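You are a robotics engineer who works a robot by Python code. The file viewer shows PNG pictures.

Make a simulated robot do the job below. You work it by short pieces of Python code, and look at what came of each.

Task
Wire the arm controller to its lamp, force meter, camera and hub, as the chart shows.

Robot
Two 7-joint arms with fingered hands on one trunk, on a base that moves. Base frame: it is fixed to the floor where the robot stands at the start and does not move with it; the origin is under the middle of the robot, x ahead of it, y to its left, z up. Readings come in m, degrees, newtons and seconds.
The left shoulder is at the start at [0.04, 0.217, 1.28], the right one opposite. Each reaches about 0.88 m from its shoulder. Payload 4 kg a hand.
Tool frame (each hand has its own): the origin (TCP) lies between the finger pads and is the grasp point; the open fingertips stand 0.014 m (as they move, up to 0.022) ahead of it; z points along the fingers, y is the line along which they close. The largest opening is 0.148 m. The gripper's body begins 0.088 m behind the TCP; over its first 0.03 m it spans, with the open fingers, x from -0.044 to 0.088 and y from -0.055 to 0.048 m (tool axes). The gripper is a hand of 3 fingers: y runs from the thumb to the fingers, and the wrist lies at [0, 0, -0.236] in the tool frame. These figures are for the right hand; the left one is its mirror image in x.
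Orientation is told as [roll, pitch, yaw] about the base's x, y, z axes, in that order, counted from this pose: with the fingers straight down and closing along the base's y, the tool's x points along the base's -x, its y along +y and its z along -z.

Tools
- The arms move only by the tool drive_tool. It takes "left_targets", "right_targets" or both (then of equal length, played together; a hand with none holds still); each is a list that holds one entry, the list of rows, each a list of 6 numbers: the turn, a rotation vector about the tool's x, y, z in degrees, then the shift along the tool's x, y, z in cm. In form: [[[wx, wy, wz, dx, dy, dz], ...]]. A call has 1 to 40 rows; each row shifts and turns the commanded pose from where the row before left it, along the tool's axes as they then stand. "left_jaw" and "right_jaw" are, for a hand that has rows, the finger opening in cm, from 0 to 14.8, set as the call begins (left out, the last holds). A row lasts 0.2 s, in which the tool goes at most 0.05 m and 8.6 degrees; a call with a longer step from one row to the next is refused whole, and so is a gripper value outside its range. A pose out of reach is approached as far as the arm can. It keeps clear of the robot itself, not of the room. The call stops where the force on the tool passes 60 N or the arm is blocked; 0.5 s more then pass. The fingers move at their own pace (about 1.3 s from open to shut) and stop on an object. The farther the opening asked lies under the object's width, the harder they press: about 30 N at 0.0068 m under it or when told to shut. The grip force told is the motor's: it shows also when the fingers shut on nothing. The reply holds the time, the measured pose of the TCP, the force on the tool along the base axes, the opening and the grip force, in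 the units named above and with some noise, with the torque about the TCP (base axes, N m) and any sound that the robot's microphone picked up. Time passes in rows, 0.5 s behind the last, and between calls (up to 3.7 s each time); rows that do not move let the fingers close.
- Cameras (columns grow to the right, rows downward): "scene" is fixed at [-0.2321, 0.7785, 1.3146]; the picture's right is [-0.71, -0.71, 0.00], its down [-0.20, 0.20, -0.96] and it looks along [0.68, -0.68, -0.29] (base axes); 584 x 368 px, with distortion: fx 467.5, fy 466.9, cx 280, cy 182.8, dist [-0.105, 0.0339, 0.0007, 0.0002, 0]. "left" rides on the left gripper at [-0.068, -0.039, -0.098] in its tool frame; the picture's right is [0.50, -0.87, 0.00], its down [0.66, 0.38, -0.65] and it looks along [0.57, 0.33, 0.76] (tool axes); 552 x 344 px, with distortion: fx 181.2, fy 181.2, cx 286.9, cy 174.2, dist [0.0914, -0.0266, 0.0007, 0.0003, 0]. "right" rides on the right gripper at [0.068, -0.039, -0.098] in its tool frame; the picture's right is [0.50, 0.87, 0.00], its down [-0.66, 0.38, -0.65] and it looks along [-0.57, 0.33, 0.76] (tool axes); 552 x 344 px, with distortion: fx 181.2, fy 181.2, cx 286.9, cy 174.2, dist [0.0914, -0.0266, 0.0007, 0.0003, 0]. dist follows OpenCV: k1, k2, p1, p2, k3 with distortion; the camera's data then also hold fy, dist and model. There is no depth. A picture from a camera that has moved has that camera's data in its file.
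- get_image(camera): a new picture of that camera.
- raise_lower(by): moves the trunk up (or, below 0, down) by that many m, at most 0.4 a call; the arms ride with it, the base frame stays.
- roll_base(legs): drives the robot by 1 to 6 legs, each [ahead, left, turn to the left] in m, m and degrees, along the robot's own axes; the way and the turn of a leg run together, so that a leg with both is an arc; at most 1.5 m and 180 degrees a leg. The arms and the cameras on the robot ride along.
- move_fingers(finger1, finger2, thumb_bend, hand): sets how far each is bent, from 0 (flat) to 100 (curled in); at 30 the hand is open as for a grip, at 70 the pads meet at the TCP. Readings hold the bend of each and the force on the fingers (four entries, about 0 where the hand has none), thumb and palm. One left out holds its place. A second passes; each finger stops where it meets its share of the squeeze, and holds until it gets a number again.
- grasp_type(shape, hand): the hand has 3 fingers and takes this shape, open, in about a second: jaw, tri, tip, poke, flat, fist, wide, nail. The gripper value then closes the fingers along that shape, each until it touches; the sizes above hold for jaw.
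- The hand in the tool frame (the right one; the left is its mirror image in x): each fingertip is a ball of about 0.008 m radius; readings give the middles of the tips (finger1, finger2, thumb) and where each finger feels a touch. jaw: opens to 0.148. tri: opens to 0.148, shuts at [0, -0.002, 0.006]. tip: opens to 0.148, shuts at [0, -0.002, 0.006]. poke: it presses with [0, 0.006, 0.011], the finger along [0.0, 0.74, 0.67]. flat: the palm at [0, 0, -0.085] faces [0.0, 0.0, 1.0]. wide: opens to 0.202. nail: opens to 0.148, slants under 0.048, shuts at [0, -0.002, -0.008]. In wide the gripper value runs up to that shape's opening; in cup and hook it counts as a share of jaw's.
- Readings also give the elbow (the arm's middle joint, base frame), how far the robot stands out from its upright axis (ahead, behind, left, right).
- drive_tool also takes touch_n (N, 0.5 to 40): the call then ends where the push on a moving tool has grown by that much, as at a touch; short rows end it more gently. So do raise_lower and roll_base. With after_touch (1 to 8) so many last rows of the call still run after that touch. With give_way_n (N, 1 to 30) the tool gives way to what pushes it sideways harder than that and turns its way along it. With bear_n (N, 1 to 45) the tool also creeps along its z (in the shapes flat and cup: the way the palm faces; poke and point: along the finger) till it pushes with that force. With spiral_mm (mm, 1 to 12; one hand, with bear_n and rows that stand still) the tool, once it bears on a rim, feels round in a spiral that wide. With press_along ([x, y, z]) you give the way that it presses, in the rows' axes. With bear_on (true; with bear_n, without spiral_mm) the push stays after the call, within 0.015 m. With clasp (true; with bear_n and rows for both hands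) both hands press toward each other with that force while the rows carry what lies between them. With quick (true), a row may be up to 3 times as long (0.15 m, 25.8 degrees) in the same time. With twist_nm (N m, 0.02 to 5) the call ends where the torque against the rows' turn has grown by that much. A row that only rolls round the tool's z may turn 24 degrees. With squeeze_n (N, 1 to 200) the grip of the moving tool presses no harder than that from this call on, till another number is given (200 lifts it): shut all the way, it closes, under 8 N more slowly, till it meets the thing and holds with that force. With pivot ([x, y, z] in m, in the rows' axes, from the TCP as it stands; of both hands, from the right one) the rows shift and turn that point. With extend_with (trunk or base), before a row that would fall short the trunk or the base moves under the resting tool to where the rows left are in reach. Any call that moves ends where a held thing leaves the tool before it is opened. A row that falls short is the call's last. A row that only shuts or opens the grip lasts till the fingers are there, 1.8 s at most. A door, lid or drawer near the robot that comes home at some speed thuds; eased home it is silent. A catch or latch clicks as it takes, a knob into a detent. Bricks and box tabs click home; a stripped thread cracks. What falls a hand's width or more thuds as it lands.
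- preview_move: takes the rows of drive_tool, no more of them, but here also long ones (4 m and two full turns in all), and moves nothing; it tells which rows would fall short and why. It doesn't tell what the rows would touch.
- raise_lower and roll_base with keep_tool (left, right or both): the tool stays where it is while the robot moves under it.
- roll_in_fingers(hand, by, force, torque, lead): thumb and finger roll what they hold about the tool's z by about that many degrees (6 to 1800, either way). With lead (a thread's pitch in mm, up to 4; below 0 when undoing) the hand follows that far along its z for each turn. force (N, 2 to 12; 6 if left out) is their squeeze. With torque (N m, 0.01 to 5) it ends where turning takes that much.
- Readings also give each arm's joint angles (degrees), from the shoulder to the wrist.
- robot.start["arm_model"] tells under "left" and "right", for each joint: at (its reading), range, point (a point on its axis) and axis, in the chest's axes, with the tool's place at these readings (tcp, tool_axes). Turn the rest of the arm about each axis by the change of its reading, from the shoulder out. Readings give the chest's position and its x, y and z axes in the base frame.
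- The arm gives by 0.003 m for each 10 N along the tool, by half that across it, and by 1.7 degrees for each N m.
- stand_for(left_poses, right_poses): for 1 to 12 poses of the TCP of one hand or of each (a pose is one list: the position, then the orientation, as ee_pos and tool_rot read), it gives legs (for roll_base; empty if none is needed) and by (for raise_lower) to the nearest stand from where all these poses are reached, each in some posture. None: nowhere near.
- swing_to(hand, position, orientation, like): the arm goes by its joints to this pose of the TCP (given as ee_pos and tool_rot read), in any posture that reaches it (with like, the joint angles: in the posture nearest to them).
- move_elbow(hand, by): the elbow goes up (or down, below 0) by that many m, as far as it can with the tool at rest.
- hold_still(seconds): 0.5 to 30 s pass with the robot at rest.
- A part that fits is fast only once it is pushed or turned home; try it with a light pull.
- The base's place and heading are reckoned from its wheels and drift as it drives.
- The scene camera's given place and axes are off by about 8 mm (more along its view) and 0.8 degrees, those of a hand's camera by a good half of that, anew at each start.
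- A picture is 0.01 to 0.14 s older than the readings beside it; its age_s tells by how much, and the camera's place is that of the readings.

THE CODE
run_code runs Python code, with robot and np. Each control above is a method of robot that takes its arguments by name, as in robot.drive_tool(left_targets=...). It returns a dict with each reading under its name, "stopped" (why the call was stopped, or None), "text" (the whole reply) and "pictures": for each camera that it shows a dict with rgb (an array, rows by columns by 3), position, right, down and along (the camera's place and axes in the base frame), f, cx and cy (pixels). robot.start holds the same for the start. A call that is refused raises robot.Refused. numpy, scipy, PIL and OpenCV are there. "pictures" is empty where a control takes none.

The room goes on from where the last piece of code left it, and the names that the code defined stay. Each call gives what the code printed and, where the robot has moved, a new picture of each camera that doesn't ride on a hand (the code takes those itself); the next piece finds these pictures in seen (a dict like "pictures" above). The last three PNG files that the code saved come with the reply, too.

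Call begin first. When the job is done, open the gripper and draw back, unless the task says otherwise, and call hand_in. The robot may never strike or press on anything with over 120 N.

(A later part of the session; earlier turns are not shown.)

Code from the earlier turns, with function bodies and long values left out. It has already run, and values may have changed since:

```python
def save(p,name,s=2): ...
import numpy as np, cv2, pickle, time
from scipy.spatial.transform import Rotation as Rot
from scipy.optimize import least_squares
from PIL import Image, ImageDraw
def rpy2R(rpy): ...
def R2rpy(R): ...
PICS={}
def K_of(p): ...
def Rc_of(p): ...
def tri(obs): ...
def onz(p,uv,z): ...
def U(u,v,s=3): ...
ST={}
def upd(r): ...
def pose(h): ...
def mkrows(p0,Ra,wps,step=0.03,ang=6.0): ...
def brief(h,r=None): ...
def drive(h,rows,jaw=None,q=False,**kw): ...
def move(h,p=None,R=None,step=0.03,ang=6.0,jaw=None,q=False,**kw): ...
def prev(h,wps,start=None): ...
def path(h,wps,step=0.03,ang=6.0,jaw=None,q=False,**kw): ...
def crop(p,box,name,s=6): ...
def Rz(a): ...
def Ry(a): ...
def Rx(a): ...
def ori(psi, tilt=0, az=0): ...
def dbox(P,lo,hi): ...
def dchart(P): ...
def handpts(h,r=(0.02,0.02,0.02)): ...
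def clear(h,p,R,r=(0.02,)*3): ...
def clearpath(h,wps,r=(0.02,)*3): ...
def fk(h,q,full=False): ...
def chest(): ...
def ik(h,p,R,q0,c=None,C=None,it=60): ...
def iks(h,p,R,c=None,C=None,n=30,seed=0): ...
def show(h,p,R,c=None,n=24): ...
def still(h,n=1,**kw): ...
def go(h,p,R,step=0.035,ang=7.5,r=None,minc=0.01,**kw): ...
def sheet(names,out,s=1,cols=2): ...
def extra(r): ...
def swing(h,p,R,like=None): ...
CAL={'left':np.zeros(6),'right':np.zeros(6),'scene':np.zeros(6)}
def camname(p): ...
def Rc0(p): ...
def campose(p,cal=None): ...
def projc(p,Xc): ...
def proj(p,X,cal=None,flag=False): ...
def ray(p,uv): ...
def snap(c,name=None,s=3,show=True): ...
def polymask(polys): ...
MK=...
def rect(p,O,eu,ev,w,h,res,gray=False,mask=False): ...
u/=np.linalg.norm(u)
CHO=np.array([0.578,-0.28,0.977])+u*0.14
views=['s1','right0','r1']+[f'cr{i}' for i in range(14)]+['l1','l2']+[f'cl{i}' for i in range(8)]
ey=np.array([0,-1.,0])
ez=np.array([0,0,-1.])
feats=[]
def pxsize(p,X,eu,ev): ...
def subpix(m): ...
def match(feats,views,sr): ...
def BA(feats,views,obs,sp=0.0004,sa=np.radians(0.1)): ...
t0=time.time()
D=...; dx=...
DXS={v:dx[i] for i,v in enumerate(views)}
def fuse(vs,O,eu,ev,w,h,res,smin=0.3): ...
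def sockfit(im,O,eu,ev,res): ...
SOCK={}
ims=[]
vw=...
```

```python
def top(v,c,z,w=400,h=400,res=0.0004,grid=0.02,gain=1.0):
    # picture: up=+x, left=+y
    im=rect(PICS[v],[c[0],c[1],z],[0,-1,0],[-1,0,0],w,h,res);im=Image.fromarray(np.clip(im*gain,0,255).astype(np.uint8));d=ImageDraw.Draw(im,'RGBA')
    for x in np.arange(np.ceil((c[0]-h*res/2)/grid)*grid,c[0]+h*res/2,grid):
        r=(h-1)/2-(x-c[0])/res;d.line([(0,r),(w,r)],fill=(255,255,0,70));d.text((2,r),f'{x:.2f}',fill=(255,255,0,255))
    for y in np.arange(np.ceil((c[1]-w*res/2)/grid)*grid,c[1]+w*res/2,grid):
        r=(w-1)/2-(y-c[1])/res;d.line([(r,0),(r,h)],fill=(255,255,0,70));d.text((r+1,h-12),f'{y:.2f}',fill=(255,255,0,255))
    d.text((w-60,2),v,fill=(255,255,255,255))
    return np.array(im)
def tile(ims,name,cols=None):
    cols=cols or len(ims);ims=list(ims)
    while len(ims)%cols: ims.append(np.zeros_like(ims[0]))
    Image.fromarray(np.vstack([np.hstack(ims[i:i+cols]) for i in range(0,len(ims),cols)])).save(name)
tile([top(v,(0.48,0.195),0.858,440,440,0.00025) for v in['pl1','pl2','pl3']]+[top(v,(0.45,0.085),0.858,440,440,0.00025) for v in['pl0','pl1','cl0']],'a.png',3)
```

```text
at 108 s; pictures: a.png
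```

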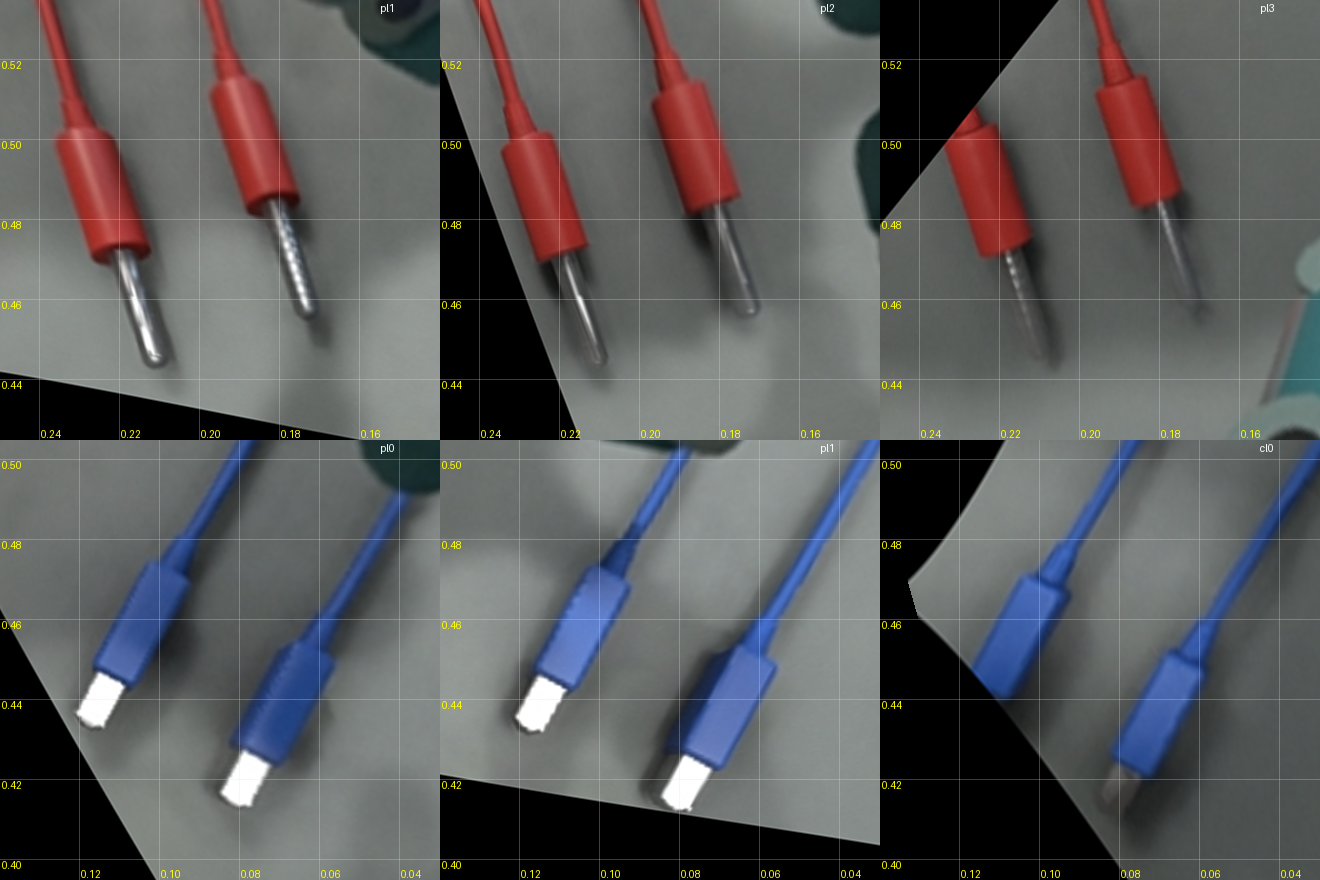

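```python
tile([top(v,(1.5,0),0.0,560,560,0.007,grid=0.5) for v in['l1','s1','r1','cr6']],'a.png',2)
ims=[]
for v,X in [('pl0',[0.44,0.07,0.857]),('pl1',[0.44,0.07,0.857]),('pl3',[0.44,0.07,0.857]),('cr4',[0.45,0.09,0.857]),('s1',[0.45,0.09,0.857]),('cl0',[0.44,0.07,0.857])]:
    uv=proj(PICS[v],X).round().astype(int);im=Image.fromarray(PICS[v]['rgb']).crop((uv[0]-40,uv[1]-40,uv[0]+40,uv[1]+40)).resize((480,480),Image.BICUBIC);ims.append(np.array(im))
tile(ims,'b.png',3)
```

```text
at 108 s; pictures: a.png, b.png
```

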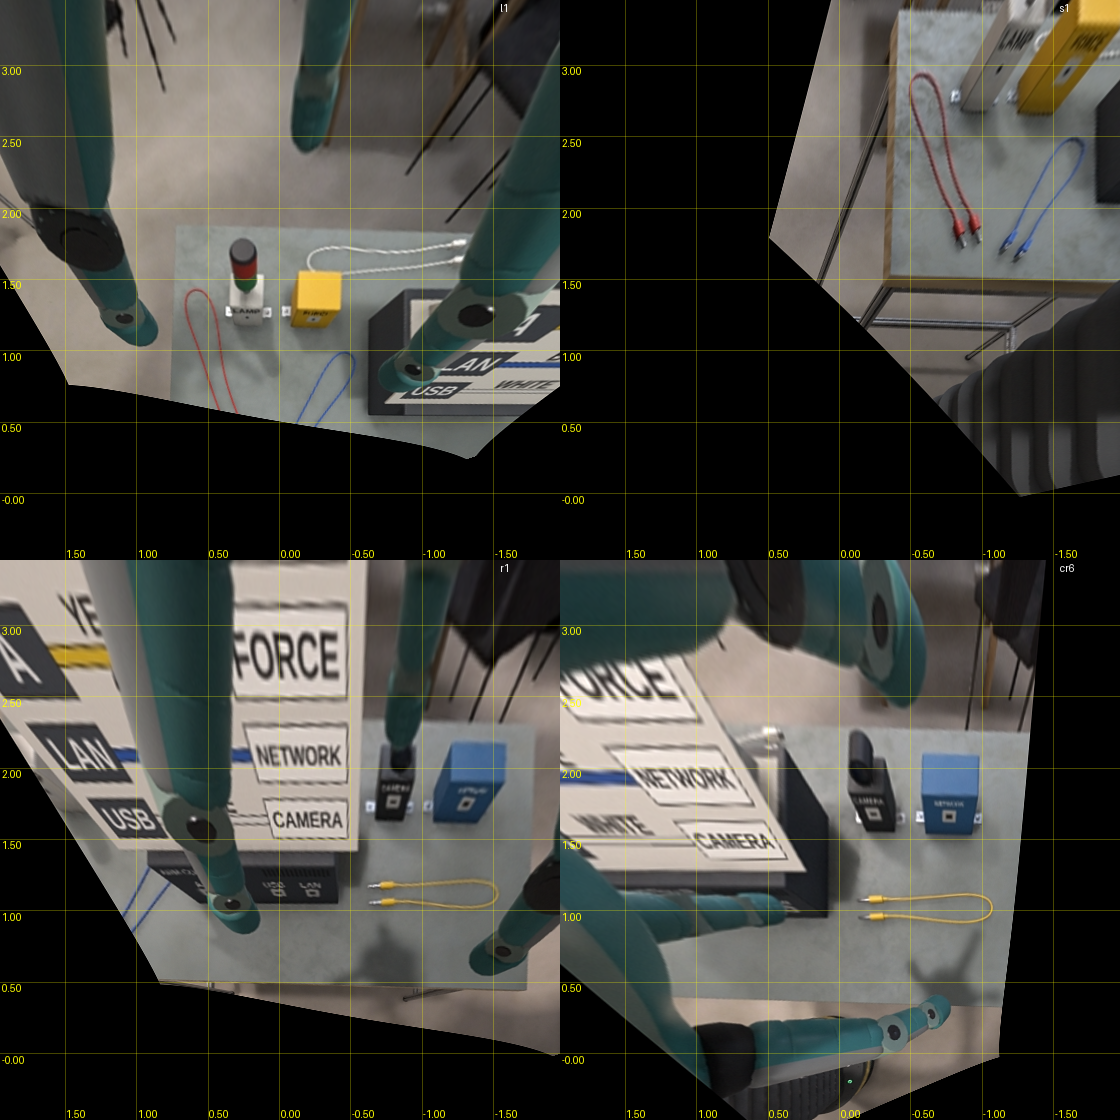

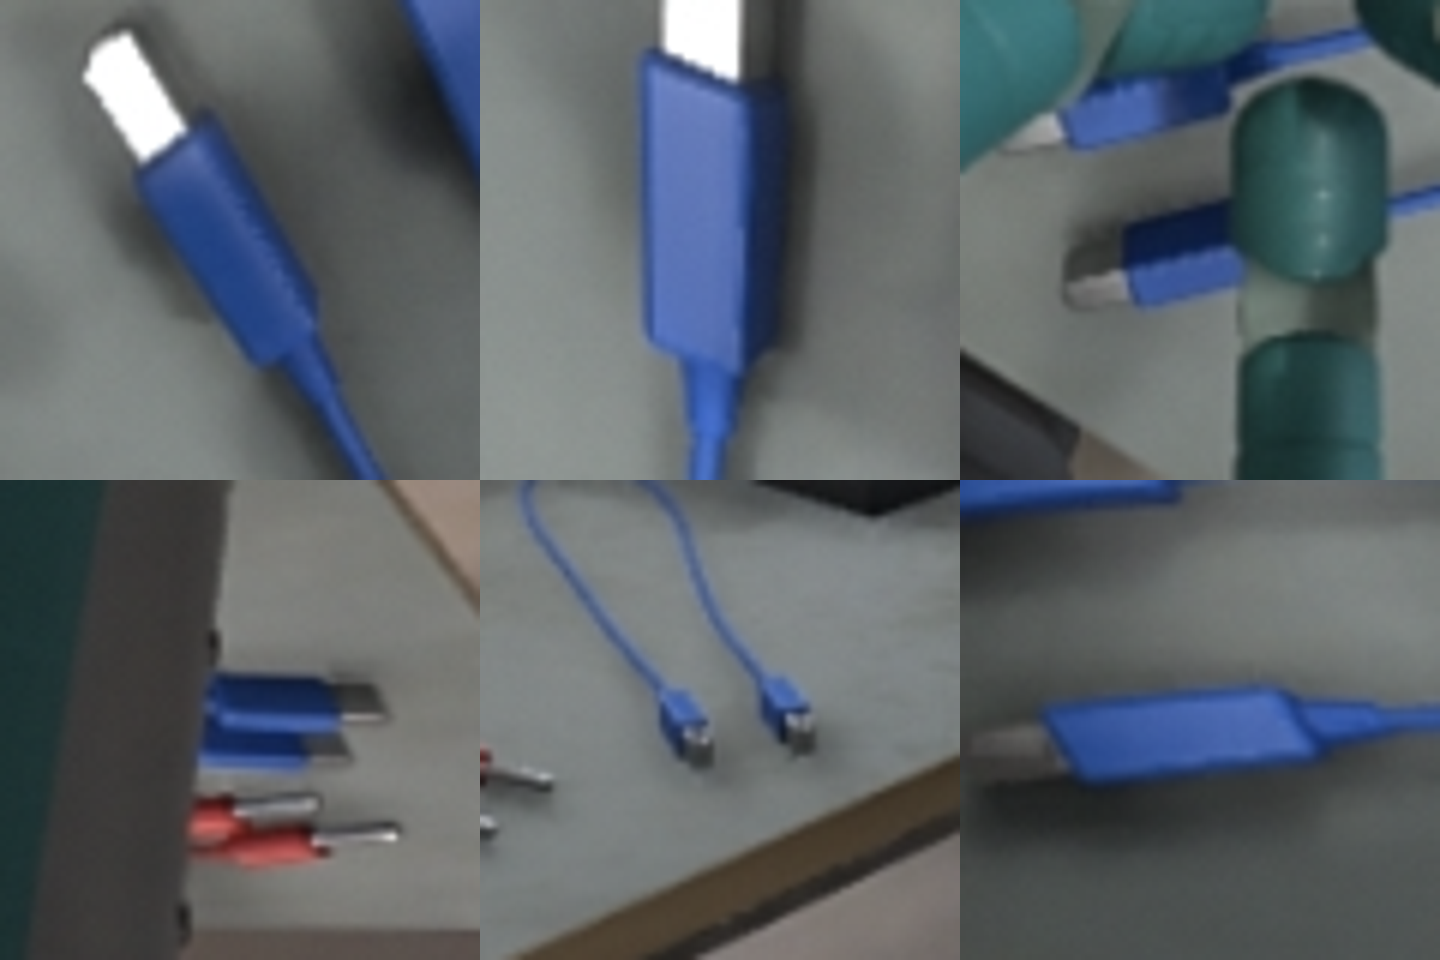

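```python
go('left',[0.5,0.15,0.97],ori(90,10))
def fing(h,f1=None,f2=None,th=None,q=False):
    kw={k:float(v) for k,v in dict(finger1=f1,finger2=f2,thumb_bend=th).items() if v is not None}
    r=upd(robot.move_fingers(hand=h,**kw))
    if not q: print('bend',ST[h+'_bend'],'tips',(np.array(ST[h+'_fingertips'])*1000).round(1).tolist(),'ff',ST[h+'_finger forces'],'g',ST[h+'_grasp_force'],'F',ST[h+'_ft_force'],r['stopped'])
    extra(r);return r
fing('left',55,55,60)
ims=[]
for b in(65,68,72,80,90,100):
    fing('left',th=b);ims.append(snap('left','tmp',show=False)['rgb'])
tile(ims,'a.png',3)
print(ST['text'])
```

```text
left t 109.4 pos [0.4997 0.1499 0.9687] rpy [-9.9, 0.2, 90.0] F [0.5, 0.5, 0.3] T [0.02, -0.01, -0.01] open 0.0136 g 0.1 | stopped: None
bend [55.0, 55.0, 60.0] tips [[-30.3, 18.0, 5.7], [30.4, 16.6, 5.8], [0.4, -26.1, 6.3]] ff [0.0, 0.1, 0.0, 0.0, 0.0, 0.0] g 0.0 F [-0.6, 0.1, 0.0] None
bend [55.0, 55.0, 65.0] tips [[-31.1, 18.3, 6.4], [31.1, 18.8, 6.6], [-0.2, -17.3, 6.1]] ff [0.1, 0.0, 0.0, 0.0, 0.0, 0.0] g 0.0 F [-0.7, -1.0, -0.9] None
bend [55.0, 55.0, 68.0] tips [[-31.1, 18.3, 6.4], [31.1, 18.8, 6.6], [-0.7, -12.5, 6.1]] ff [0.0, 0.0, 0.0, 0.0, 0.0, 0.0] g 0.0 F [0.3, -0.2, 0.6] None
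bend [55.0, 55.0, 71.0] tips [[-31.1, 18.3, 6.4], [31.1, 18.8, 6.6], [0.2, -4.9, 4.0]] ff [0.1, 0.0, 0.1, 0.0, 0.0, 0.0] g 0.0 F [-0.5, 0.3, -0.4] None
bend [55.0, 55.0, 84.0] tips [[-31.1, 18.3, 6.4], [31.1, 18.8, 6.6], [-0.4, 10.2, -11.2]] ff [0.0, 0.0, 0.1, 0.0, 0.0, 0.0] g 0.1 F [-0.6, 1.1, -0.5] None
bend [55.0, 55.0, 91.0] tips [[-31.1, 18.3, 6.4], [31.1, 18.8, 6.6], [0.2, 20.9, -22.5]] ff [0.0, 0.1, 0.0, 0.0, 0.0, 0.1] g 0.0 F [-0.2, -0.6, 0.2] None
bend [55.0, 55.0, 100.0] tips [[-31.1, 18.3, 6.4], [31.1, 18.8, 6.6], [0.4, 28.3, -39.8]] ff [0.1, 0.1, 0.1, 0.0, 0.0, 0.1] g 0.2 F [-0.3, -0.6, -0.8] None
time: 116.7
left_ee_pos: [0.4997, 0.1497, 0.9685]
left_tool_rot: [-10.0, 0.1, 90.0]
left_ft_force: [-0.3, -0.6, -0.8]
left_mean force: [-0.24, -0.11, 0.13]
left_wrist_torque: [-0.05, 0.01, 0.02]
left_opening: 0.04
left_grasp_force: 0.2
left_shape: fingers
left_bend: [55.0, 55.0, 100.0]
left_finger forces: [0.1, 0.1, 0.1, 0.0, 0.0, 0.1]
left_fingertips: [[-0.0311, 0.0183, 0.0064], [0.0311, 0.0188, 0.0066], [0.0004, 0.0283, -0.0398]]
left_joint angles: [71.7, 35.8, -79.2, 109.4, 102.6, -111.4, -72.6]
left_elbow: [0.3382, 0.4032, 1.1872]
right_ee_pos: [0.4517, -0.6005, 1.1017]
right_tool_rot: [-34.7, -0.2, 90.2]
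right_ft_force: [-0.7, -0.4, -0.4]
right_mean force: [-0.08, 0.05, -0.07]
right_wrist_torque: [0.0, -0.01, 0.0]
right_opening: 0.0143
right_grasp_force: 0.0
right_shape: tip
right_bend: [66.0, 66.0, 66.0]
right_finger forces: [0.0, 0.0, 0.1, 0.1, 0.0, 0.0]
right_fingertips: [[0.0136, 0.0085, 0.0065], [-0.0133, 0.008, 0.006], [-0.0003, -0.0158, 0.0063]]
right_joint angles: [50.5, 97.3, -52.8, 98.4, 109.2, -61.2, -160.6]
right_elbow: [0.0336, -0.5841, 1.3088]
trunk travel left (down, up): [-0.449, 0.057]
robot x, y, heading: [0.0004, -0.0012, -0.2]
stands out: [0.536, 0.276, 0.472, 0.696]
chest position: [0.0043, -0.0016, 1.2791]
chest axes: [[1.0, 0.0, -0.0035], [0.0, 1.0, 0.0016], [0.0035, -0.0016, 1.0]]
at 117 s; pictures: scene, a.png
```

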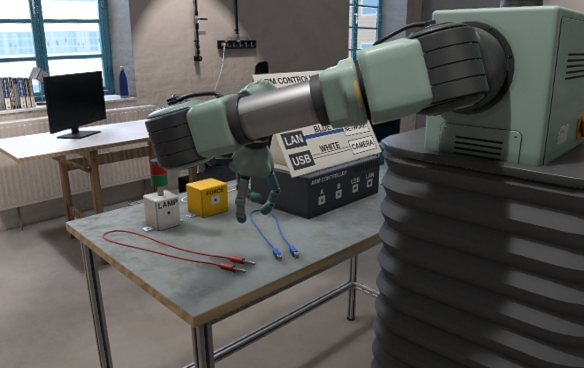

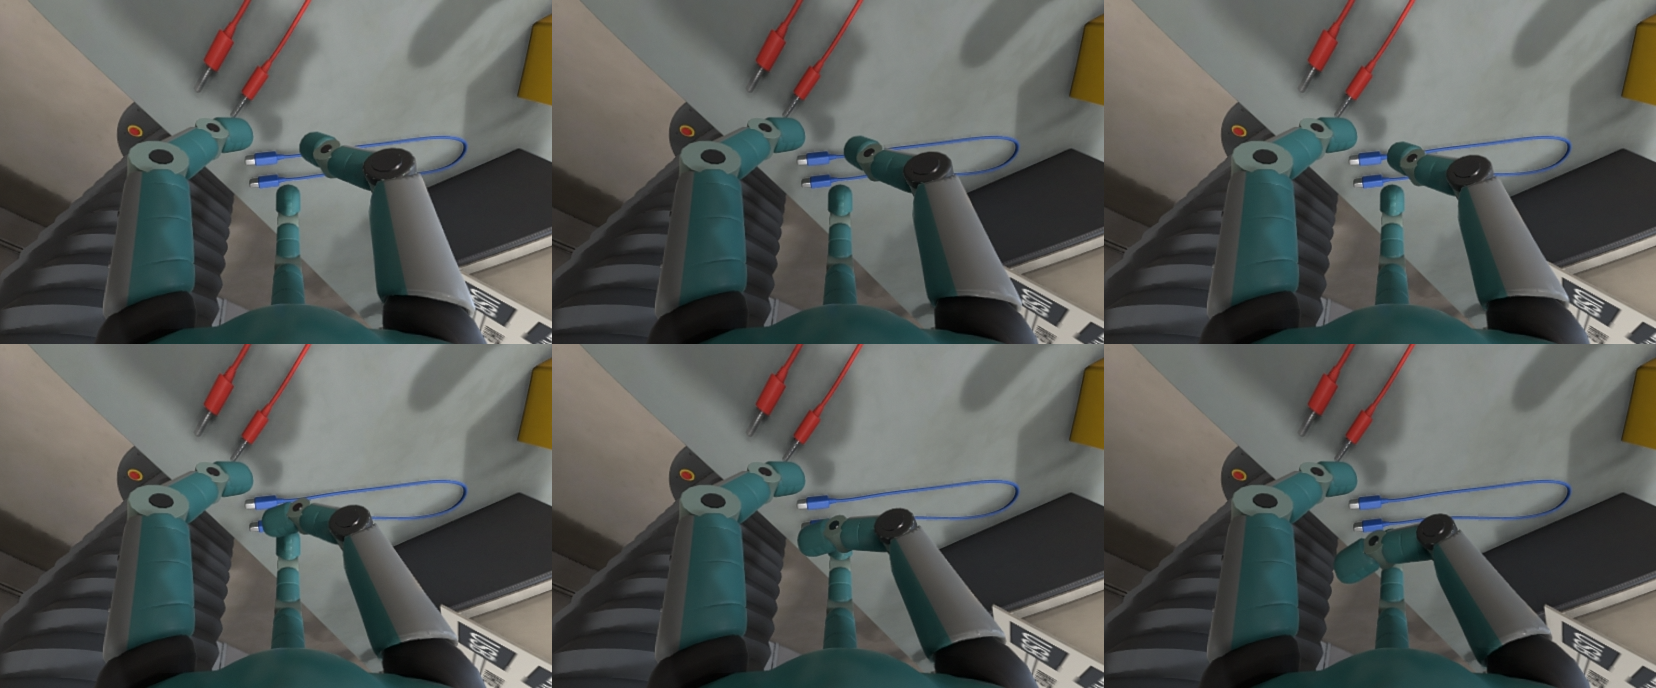

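```python
def toolray(p,uv):
    o,d=ray(p,uv);t,R=p['tcp'];return R.T@(o-t),R.T@d
P=PICS['tmp']
for nm,uv in [('thumb knuckle',(334,183)),('thumb distal',(269,197))]:
    o,d=toolray(P,uv);print(nm,(o+d*(-0.011-o[0])/d[0])*1000)
print(toolray(P,(287,174))[0])
o,d=toolray(PICS['pl3'],(1478/1.6-552+0,815/1.6-344));print('thumb knuckle at 66',(o+d*(-0.011-o[0])/d[0])*1000)
G=np.array([0,0.0084,0.006])
def ppose(P,az,tilt,G=G,psi=90):
    R=ori(psi,tilt,az);return np.array(P,float)-R@G,R
for t in(30,35,40):
    p,R=ppose([0.4914,0.2251,0.859],-163,t);show('left',p,R)
p,R=ppose([0.4914,0.2251,0.859],-163,35)
r=prev('left',[([0.5,0.2,0.97],ori(180)),([0.5,0.2,0.97],ori(287)),(p+[0,0,0.05],R),(p,R)])
```

```text
thumb knuckle [-11.     -29.3865 -43.624 ]
thumb distal [-11.       3.9351 -36.7987]
[-0.0668 -0.0389 -0.0988]
thumb knuckle at 66 [-11.     -45.3684 -39.8792]
left [0.4873 0.2239 0.8684] 17
    1 [  58.   25.  -60.   55. -153.  137.  171.] [0.34 0.35 1.11]
    1 [  58.   25.  -60.   55. -153.  137.  171.] [0.34 0.35 1.11]
    32 [  61.   26.  -67.   55.  132. -132.   92.] [0.34 0.35 1.12]
    15 [  78.   26. -111.   55.  149. -102.   71.] [0.37 0.35 1.2 ]
left [0.4881 0.2241 0.8687] 16
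    8 [  61.   22.  -65.   43. -150.  139.  164.] [0.35 0.32 1.12]
    8 [  61.   22.  -65.   43. -150.  139.  164.] [0.35 0.32 1.12]
    24 [  65.   23.  -76.   44.  140. -131.   85.] [0.36 0.33 1.14]
    18 [  69.   23.  -90.   43.  146. -122.   79.] [0.36 0.33 1.16]
left [0.4889 0.2243 0.869 ] 16
    0 [  78.   11. -147.   26.  -62.  116.  159.] [0.39 0.27 1.18]
    0 [  78.   11. -147.   26.  -62.  116.  159.] [0.39 0.27 1.18]
    18 [  67.   16.  -79.   26.  146. -138.   79.] [0.37 0.29 1.14]
    17 [  71.   -6.   99.   26.  -42. -138.   48.] [0.38 0.2  1.15]
every row is in reach
left fingertips at the last pose, as now bent (base frame): [[0.508, 0.199, 0.854], [0.49, 0.258, 0.854], [0.531, 0.238, 0.885]]
at 117 s; pictures: scene
```

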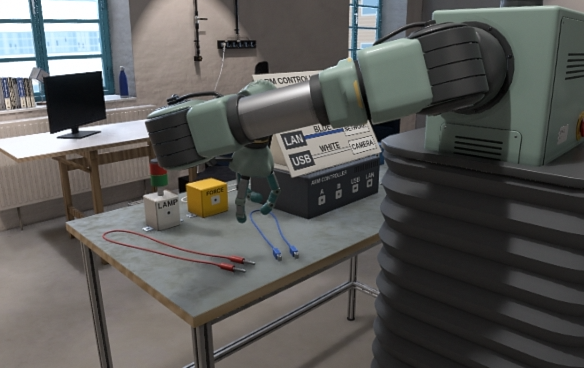

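```python
fing('left',62,62)
def handpts(h,r=None):
    pts=[];m=1 if h=='right' else -1
    tips=np.array(ST[h+'_fingertips'])
    for i,az in enumerate([30,150,-90]):
        d=np.array([m*np.cos(np.radians(az)),np.sin(np.radians(az)),0])
        tip=tips[i] if r is None else d*r[i]+[0,0,0.006];rr=tip@d
        kn=d*(0.046+(max(0,rr-0.014)*0.33 if rr>0 else rr*0.6))+[0,0,-0.04]; ba=d*0.038+[0,0,-0.088]
        pts.append([*tip,0.008])
        for t in(.33,.66,1): pts.append([*(tip+(kn-tip)*t),0.008+0.003*t])
        for t in(.5,1): pts.append([*(kn+(ba-kn)*t),0.012])
    for z in(-0.125,-0.16,-0.2,-0.236): pts.append([0,0,z,0.05])
    pts.append([m*0.068,-0.039,-0.105,0.022])
    return np.array(pts)
def go(h,p,R,step=0.035,ang=7.5,minc=0.01,**kw):
    p=np.array(p,float);c=clearpath(h,[(p,R)],None)
    if c[1]<minc: raise Exception(f'clearance {c}')
    return move(h,p,R,step=step,ang=ang,**kw)
def look(h,p,R,name,**kw):
    r=go(h,p,R,**kw)
    if r['stopped']: raise Exception(r['stopped'])
    upd(robot.hold_still(seconds=0.5));P=snap(h,name,show=False);P['mask']=MK['lc' if h=='left' else 'rc'];return P
vw=[([0.72,0.17,0.92],ori(90,40)),([0.72,0.15,0.92],ori(150,35)),([0.72,0.2,0.92],ori(210,30)),([0.715,0.05,0.92],ori(210,30)),([0.715,0.02,0.925],ori(150,35)),([0.715,0.03,0.92],ori(90,40))]
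print(clearpath('left',vw,None));r=prev('left',vw)
if 'every row' in r['text']:
    for i,(p,R) in enumerate(vw): look('left',p,R,f'lf{i}')
    sheet([f'lf{i}' for i in range(6)],'sheet.png',1,cols=3)
```

```text
bend [62.0, 62.0, 99.0] tips [[-20.1, 11.3, 6.0], [19.5, 10.8, 5.9], [-0.8, 27.7, -38.2]] ff [0.0, 0.1, 0.1, 0.0, 0.1, 0.1] g 0.1 F [-1.4, 0.5, -0.6] None
('force', np.float64(0.023))
every row is in reach
left fingertips at the last pose, as now bent (base frame): [[0.711, 0.052, 0.909], [0.711, 0.012, 0.909], [0.669, 0.031, 0.932]]
left t 119.7 pos [0.7201 0.172  0.9207] rpy [-39.6, -0.1, 90.3] F [0.3, -1.4, 0.5] T [0.01, 0.0, -0.02] open 0.0364 g 0.0 | stopped: None
left t 122.6 pos [0.7211 0.1485 0.9188] rpy [-19.3, 29.7, 144.8] F [-0.4, -0.3, -0.2] T [-0.03, -0.03, 0.0] open 0.0368 g 0.0 | stopped: None
left t 125.4 pos [0.7194 0.1995 0.9208] rpy [16.1, 25.7, -146.4] F [-0.2, -0.7, 0.7] T [0.0, -0.02, 0.03] open 0.0368 g 0.1 | stopped: None
left t 127.5 pos [0.7136 0.0518 0.9205] rpy [16.4, 25.6, -146.2] F [0.1, 0.7, 0.6] T [-0.01, -0.04, 0.02] open 0.0368 g 0.1 | stopped: None
left t 130.3 pos [0.7143 0.0206 0.9253] rpy [-19.3, 29.5, 144.8] F [0.2, -0.1, -0.5] T [0.01, 0.04, -0.03] open 0.0368 g 0.0 | stopped: None
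left t 133.1 pos [0.7153 0.0299 0.92  ] rpy [-40.0, 0.2, 89.9] F [0.3, -0.5, -0.6] T [0.0, -0.01, -0.03] open 0.0368 g 0.2 | stopped: None
at 134 s; pictures: scene, sheet.png
```

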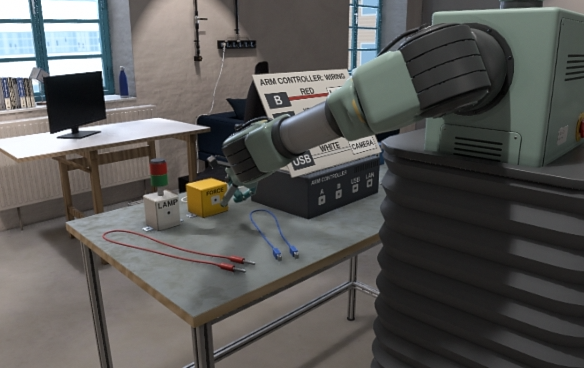

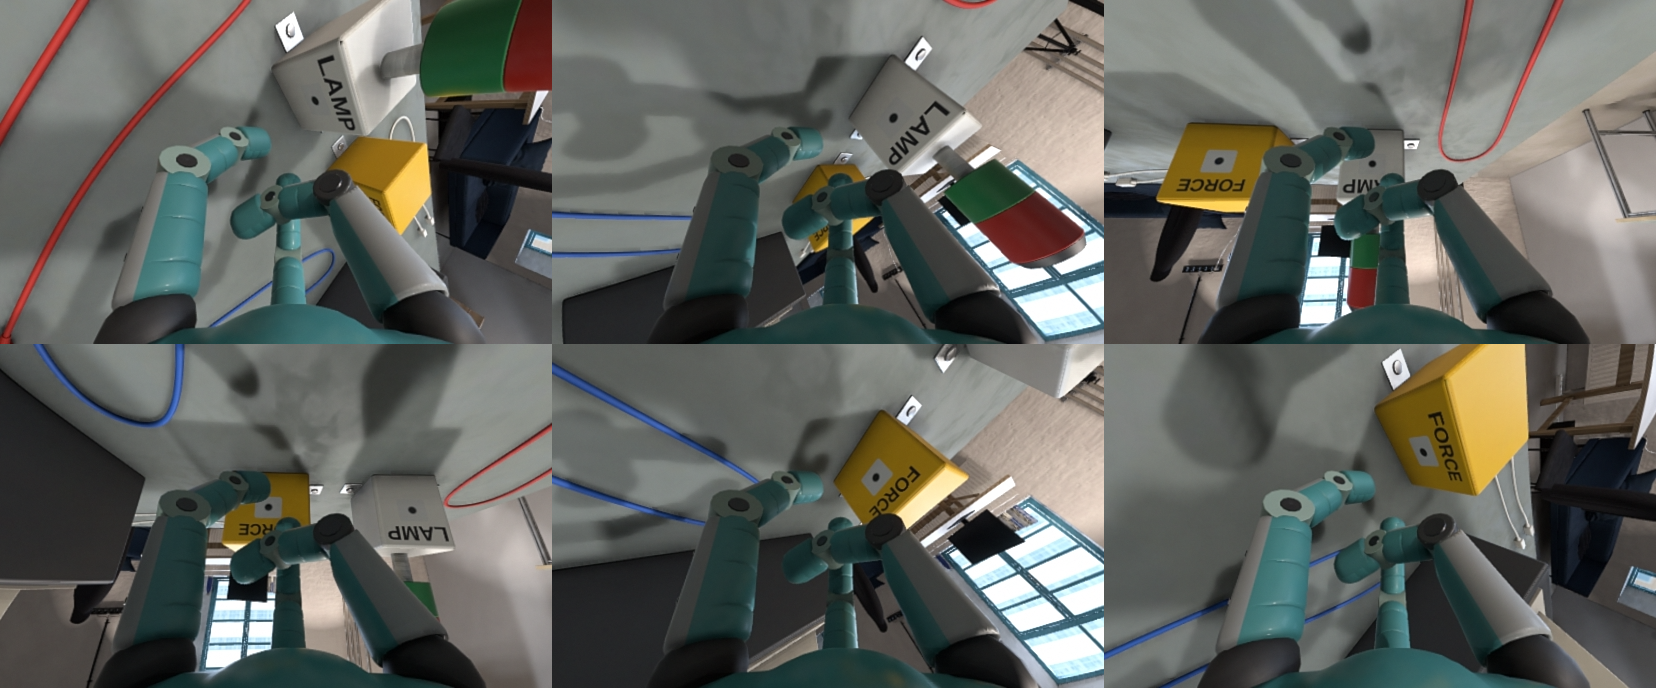

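```python
def holeuv(p,O,yaw=0,res=0.0002,w=130):
    eu=Rz(yaw)@ey;im=rect(p,O,eu,ez,w,w,res)
    r=sockfit(im,O,eu,ez,res)
    return (None,None,im) if r is None else (proj(p,r[0]),r[1],im)
def locate(vs,O,yaw=0,w=130,name=None):
    O=np.array(O,float)
    for it in range(3):
        ob=[];ims=[]
        for v in vs:
            uv,sz,im=holeuv(PICS[v],O,yaw,w=w);ims.append(im)
            if uv is not None: ob.append((PICS[v],uv))
        O,e=tri(ob)
    print(O,len(ob),(e*1000).round(2))
    if name: tile(ims,name)
    return O
SOCK['LAMP']=locate(['lf0','lf1','lf2','lf3','pl1','pl2'],[0.777,0.18,0.895])
SOCK['FORCE']=locate(['lf2','lf3','lf4','lf5','pl0','pl1'],[0.772,0.031,0.895])
tile([top(v,(0.78,0.1),0.85,800,200,0.0004) for v in['lf0','lf1','lf2','lf3','lf4','lf5']],'a.png',2)
```

```text
[0.7809 0.1801 0.8952] 6 [0.2  0.27 0.33 1.21 0.34 0.54]
[0.7756 0.0304 0.8956] 6 [0.39 1.4  0.55 0.46 1.13 0.64]
at 134 s; pictures: a.png
```

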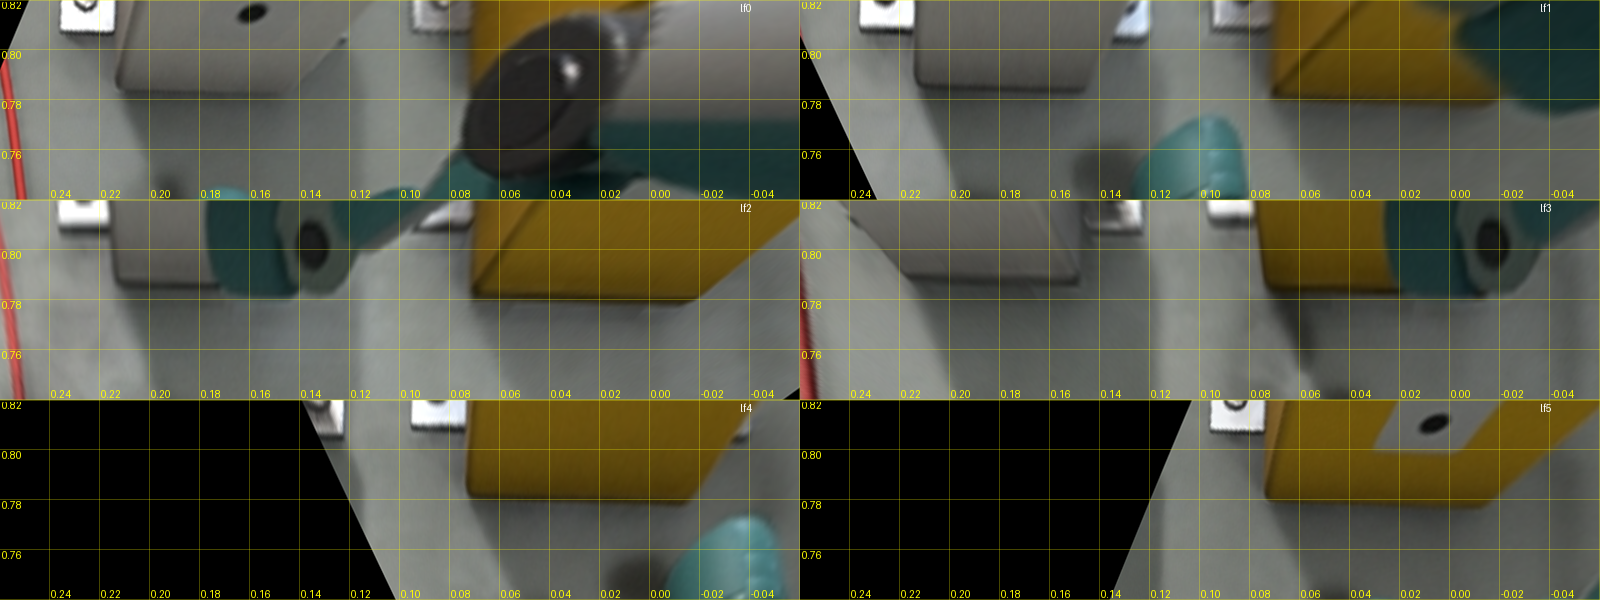

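```python
YAW={'LAMP':-1.8,'FORCE':-2.0,'A':-0.3,'B':-0.3,'USB':-0.3,'LAN':-0.3}
def dirv(az,el=0): return Rz(az)@Ry(-el)@np.array([1.,0,0])
az=-162.2;Pg=np.array([0.5135,0.190,0.860])+dirv(az)*0.011
p,R=ppose(Pg,az,35)
go('left',[0.6,0.12,0.98],ori(90,20))
go('left',[0.52,0.18,0.97],ori(190,0))
go('left',p+[0,0,0.08],ori(90,15,az))
P=look('left',p+[0,0,0.03],R,'g0');save(P,'a.png',2)
print(ST['left_joint angles'],ST['left_elbow'])
tile([top(v,(0.49,0.19),0.8595,440,440,0.00025) for v in['g0','pl1','pl2']],'b.png',3)
```

```text
left t 135.1 pos [0.5997 0.1199 0.9793] rpy [-20.3, -0.5, 89.8] F [0.6, 0.1, -0.2] T [0.01, -0.02, -0.02] open 0.0368 g 0.0 | stopped: None
left t 138.3 pos [0.5199 0.181  0.9704] rpy [0.1, -0.3, -169.5] F [0.6, 0.2, 0.4] T [-0.03, 0.0, 0.03] open 0.0362 g 0.0 | stopped: None
left t 141.7 pos [0.5003 0.1856 0.9496] rpy [-15.2, -0.2, -72.5] F [0.5, -0.3, -0.6] T [-0.01, 0.04, 0.02] open 0.0367 g 0.0 | stopped: None
left t 142.8 pos [0.5003 0.1847 0.8989] rpy [-35.0, -0.2, -72.3] F [0.6, -0.4, 0.7] T [0.0, -0.03, -0.02] open 0.0367 g 0.0 | stopped: None
[76.4, 21.4, -100.8, 48.1, 154.3, -116.9, 81.3] [0.378, 0.3248, 1.1906]
at 143 s; pictures: scene, a.png, b.png
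```

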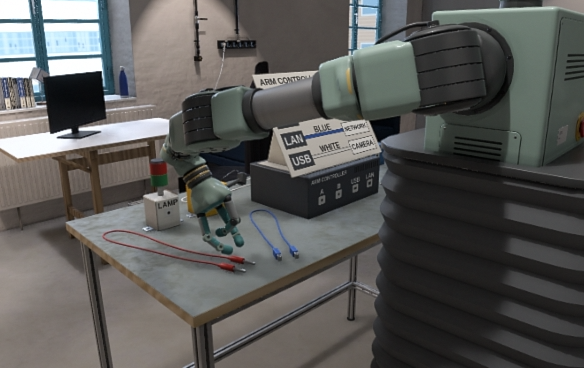

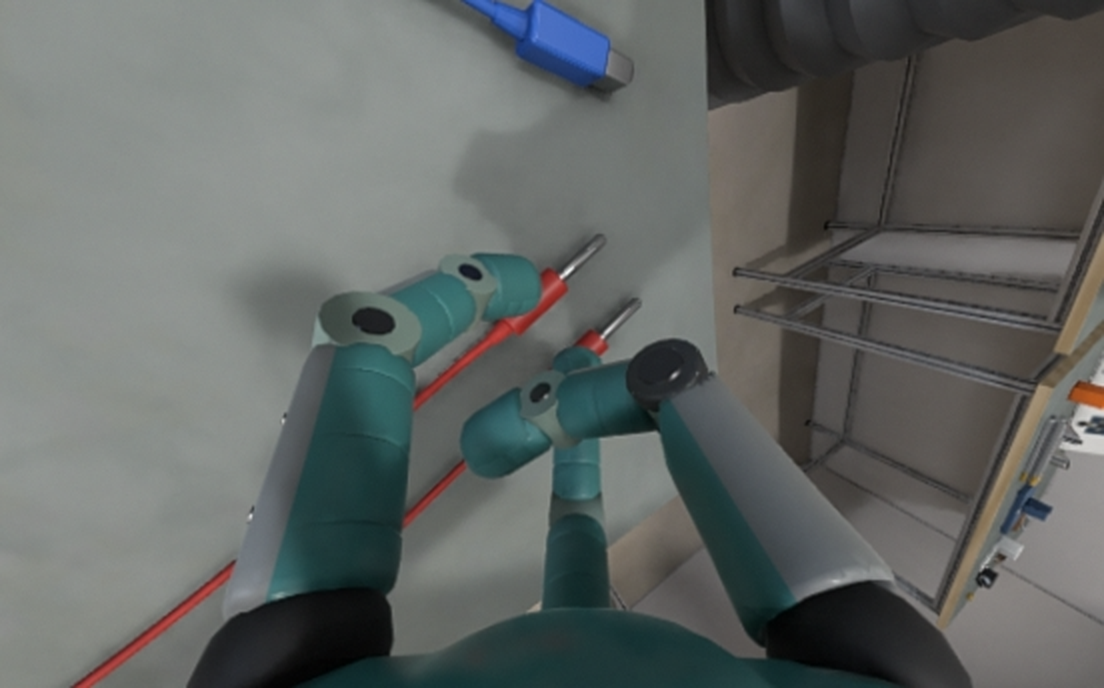

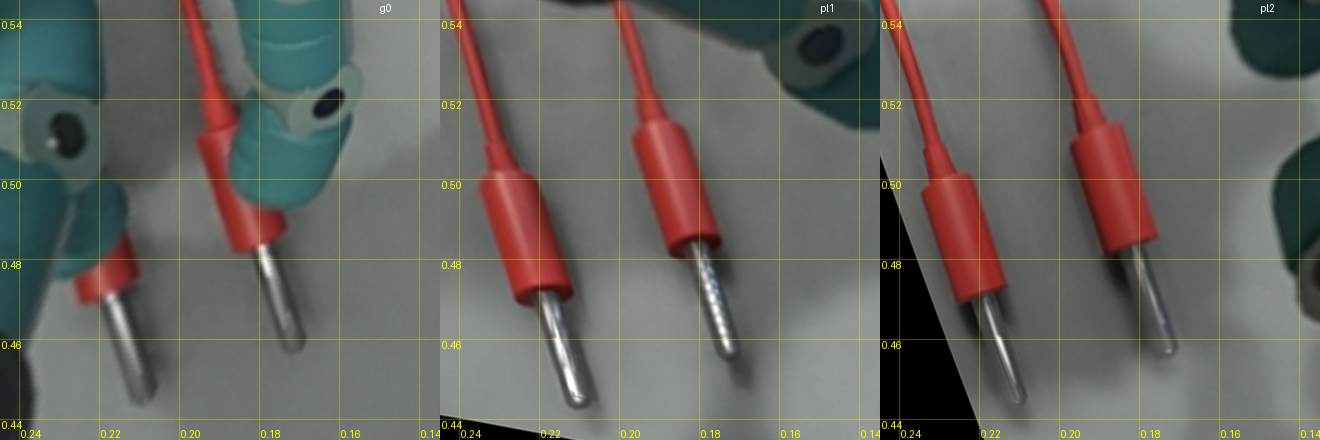

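```python
def fine(h,p,R,tol=0.0004,atol=0.25,n=4,q=False,**kw):
    p=np.array(p,float)
    for i in range(n):
        p0,Ra=pose(h);e=np.linalg.norm(p-p0);a=np.degrees(Rot.from_matrix(Ra.T@R).magnitude())
        if e<tol and a<atol: break
        r=drive(h,mkrows(p0,Ra,[(p,R)],0.02,4)+[[0]*6],q=True,**kw)
        if r['stopped']: break
    p0,Ra=pose(h)
    if not q: print('fine err mm',((p0-p)*1000).round(2),'deg',round(np.degrees(Rot.from_matrix(Ra.T@R).magnitude()),2),ST['stopped'])
def shift(h,d,step=0.004,**kw):
    p0,Ra=pose(h);return drive(h,mkrows(p0,Ra,[(p0+np.array(d,float),Ra)],step),**kw)
def tipsw(h):
    p,R=pose(h);return np.array(ST[h+'_fingertips'])@R.T+p
Pg=np.array([0.502,0.1867,0.860]);p,R=ppose(Pg,az,35)
fine('left',p+[0,0,0.018],R);print(tipsw('left'))
r=shift('left',[0,0,-0.024],step=0.002,touch_n=2.5);print(tipsw('left'),ST['left_finger forces'])
upd(robot.hold_still(seconds=0.6));print(ST['text'])
P=snap('left','g1',2)
```

```text
fine err mm [-0.83 -1.55  0.37] deg 0.17 None
[[0.5096 0.1667 0.8767]
 [0.4971 0.2043 0.877 ]
 [0.5408 0.198  0.903 ]]
left t 149.1 pos [0.4972 0.185  0.8709] rpy [-34.9, -0.1, -72.1] F [-1.0, 0.0, 2.9] T [-0.02, 0.0, 0.03] open 0.0355 g 1.4 | stopped: stopped in row 11 (left hand): the force on the tool changed by as much as was asked; the commanded pose now lies on the row's line, as far along as the tool got
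  >> ["stopped in row 11 (left hand): the force on the tool changed by as much as was asked; the commanded pose now lies on the row's line, as far along as the tool got"]
[[0.5104 0.1679 0.8601]
 [0.4971 0.2051 0.859 ]
 [0.5401 0.1989 0.8858]] [1.4, 1.1, 0.0, 0.0, 0.0, 0.1]
time: 149.7
left_ee_pos: [0.4997, 0.1857, 0.871]
left_tool_rot: [-34.9, -0.1, -72.0]
left_ft_force: [0.4, 0.2, 2.9]
left_mean force: [-0.02, -0.09, 2.45]
left_wrist_torque: [0.0, -0.05, -0.02]
left_opening: 0.0379
left_grasp_force: 1.6
left_shape: fingers
left_bend: [62.0, 62.0, 100.0]
left_finger forces: [1.2, 1.4, 0.1, 0.0, 0.0, 0.0]
left_fingertips: [[-0.02, 0.0101, 0.0079], [0.0203, 0.012, 0.0056], [0.0, 0.0285, -0.038]]
left_touch: [[-0.0164, 0.0138, 0.0159], [0.0165, 0.0144, 0.0148], -]
left_joint angles: [72.2, 19.8, -96.5, 43.5, 149.9, -117.4, 79.4]
left_elbow: [0.3762, 0.3102, 1.1677]
right_ee_pos: [0.452, -0.6001, 1.1017]
right_tool_rot: [-34.7, -0.3, 90.2]
right_ft_force: [0.1, -0.2, 0.5]
right_mean force: [-0.02, 0.05, 0.06]
right_wrist_torque: [0.01, -0.01, -0.01]
right_opening: 0.0143
right_grasp_force: 0.0
right_shape: tip
right_bend: [66.0, 66.0, 66.0]
right_finger forces: [0.0, 0.1, 0.0, 0.1, 0.0, 0.1]
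right_fingertips: [[0.0136, 0.0085, 0.0065], [-0.0133, 0.008, 0.006], [-0.0003, -0.0158, 0.0063]]
right_joint angles: [50.6, 97.4, -52.6, 98.5, 109.3, -61.5, -160.4]
right_elbow: [0.0324, -0.5836, 1.3088]
trunk travel left (down, up): [-0.448, 0.057]
robot x, y, heading: [0.0004, -0.0012, -0.2]
stands out: [0.689, 0.276, 0.378, 0.695]
chest position: [0.0051, -0.0023, 1.2772]
chest axes: [[1.0, 0.0, -0.0038], [0.0, 1.0, 0.0017], [0.0038, -0.0017, 1.0]]
at 150 s; pictures: scene, g1.png
```

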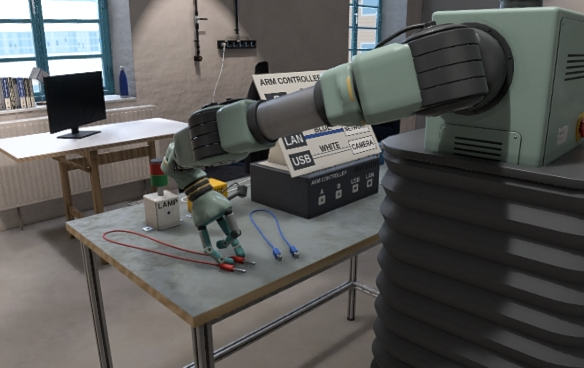

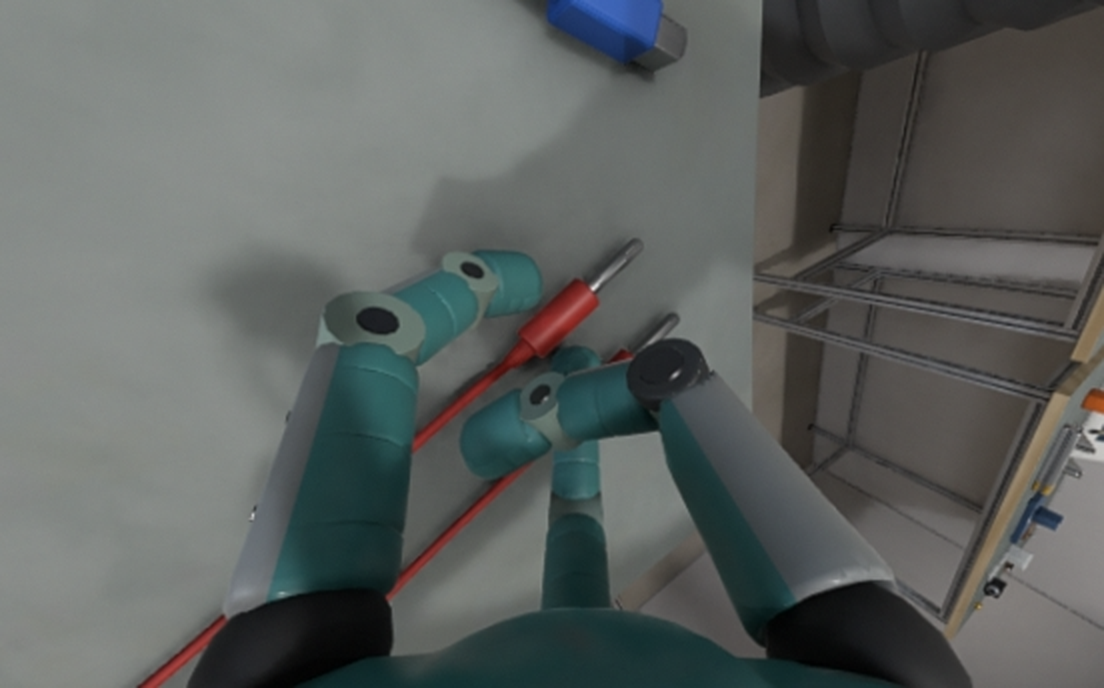

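```python
fing('left',70,70);print(ST.get('left_touch'))
fing('left',70,70);print(ST.get('left_touch'))
P=snap('left','g2',show=False)
shift('left',[0,0,0.03],step=0.005)
upd(robot.hold_still(seconds=0.6));print(ST['left_fingertips'],ST.get('left_touch'),ST['left_finger forces'],ST['left_mean force'])
P=snap('left','g3',show=False)
def zoom(v,c,r=50,s=6,gain=1.0):
    c=np.round(c).astype(int);return np.clip(np.array(Image.fromarray(PICS[v]['rgb']).crop((c[0]-r,c[1]-r,c[0]+r,c[1]+r)).resize((2*r*s,2*r*s),Image.BICUBIC))*gain,0,255).astype(np.uint8)
tile([zoom(v,(285,155),55,5) for v in['g1','g2','g3']],'a.png')
```

```text
bend [65.0, 65.0, 100.0] tips [[-13.2, 7.4, 9.1], [12.7, 5.9, 9.2], [0.0, 28.5, -38.0]] ff [2.5, 2.2, 0.1, 0.1, 0.1, 0.1] g 2.8 F [-0.9, -0.1, 0.9] None
[[-0.0071, 0.0085, 0.0109], [0.007, 0.0075, 0.0094], None]
bend [66.0, 67.0, 100.0] tips [[-11.7, 5.5, 8.2], [11.5, 3.8, 8.2], [0.0, 28.5, -38.0]] ff [4.6, 4.8, 0.1, 0.0, 0.1, 0.1] g 4.7 F [0.5, -0.1, 0.2] None
[[-0.0074, 0.0063, 0.0089], [0.0066, 0.0052, 0.0101], None]
left t 153.5 pos [0.4979 0.1838 0.902 ] rpy [-34.9, -0.1, -72.1] F [0.1, -0.2, -1.3] T [-0.02, -0.01, -0.04] open 0.0382 g 4.6 | stopped: None
[[-0.0117, 0.0055, 0.0082], [0.0115, 0.0038, 0.0082], [0.0, 0.0285, -0.038]] [[-0.007, 0.0057, 0.0092], [0.0069, 0.0049, 0.0095], None] [4.7, 4.7, 0.0, 0.1, 0.0, 0.0] [-0.3, 0.21, 0.21]
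at 154 s; pictures: scene, a.png
```

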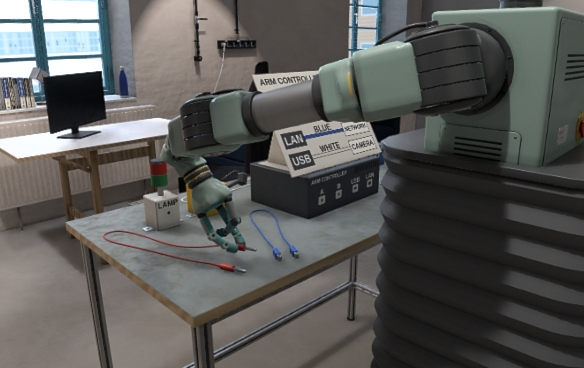

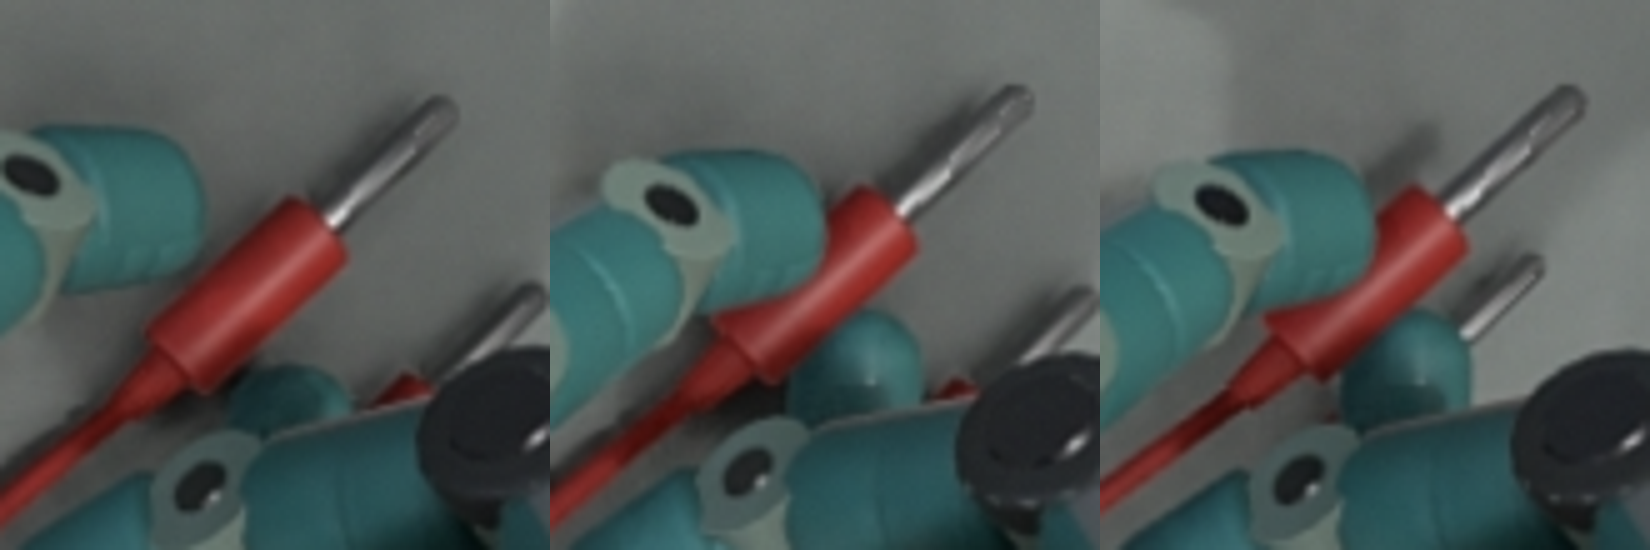

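```python
shift('left',[0,0,-0.022],step=0.005)
ims=[]
for b in(72,74,76):
    fing('left',b,b);print(ST.get('left_touch'));snap('left',f'g4_{b}',show=False)
tile([zoom(v,(285,155),42,5) for v in['g3','g4_72','g4_74','g4_76']],'a.png')
```

```text
left t 155.4 pos [0.4974 0.1842 0.8787] rpy [-35.0, 0.0, -71.9] F [-1.1, -0.5, 0.7] T [0.01, 0.0, -0.02] open 0.0385 g 4.4 | stopped: None
bend [67.0, 68.0, 100.0] tips [[-11.5, 3.5, 7.4], [11.7, 3.5, 5.3], [0.0, 28.5, -38.0]] ff [7.6, 7.5, 0.0, 0.0, 0.0, 0.0] g 7.2 F [0.0, -0.1, 0.0] None
[[-0.0063, 0.0042, 0.0077], [0.0066, 0.0043, 0.0086], None]
bend [68.0, 69.0, 100.0] tips [[-12.3, 2.0, 5.6], [11.2, 2.4, 5.4], [0.0, 28.5, -38.0]] ff [9.3, 9.5, 0.0, 0.1, 0.0, 0.0] g 9.3 F [0.0, 0.4, 0.4] None
[[-0.0066, 0.0032, 0.0066], [0.0064, 0.0029, 0.0067], None]
bend [69.0, 70.0, 100.0] tips [[-12.0, 1.1, 4.6], [10.8, 0.4, 4.9], [0.0, 28.5, -38.0]] ff [10.9, 10.8, 0.0, 0.0, 0.0, 0.0] g 11.0 F [0.3, -0.3, -0.3] None
[[-0.0065, 0.0015, 0.0067], [0.0063, 0.0014, 0.0057], None]
at 158 s; pictures: scene, a.png
```

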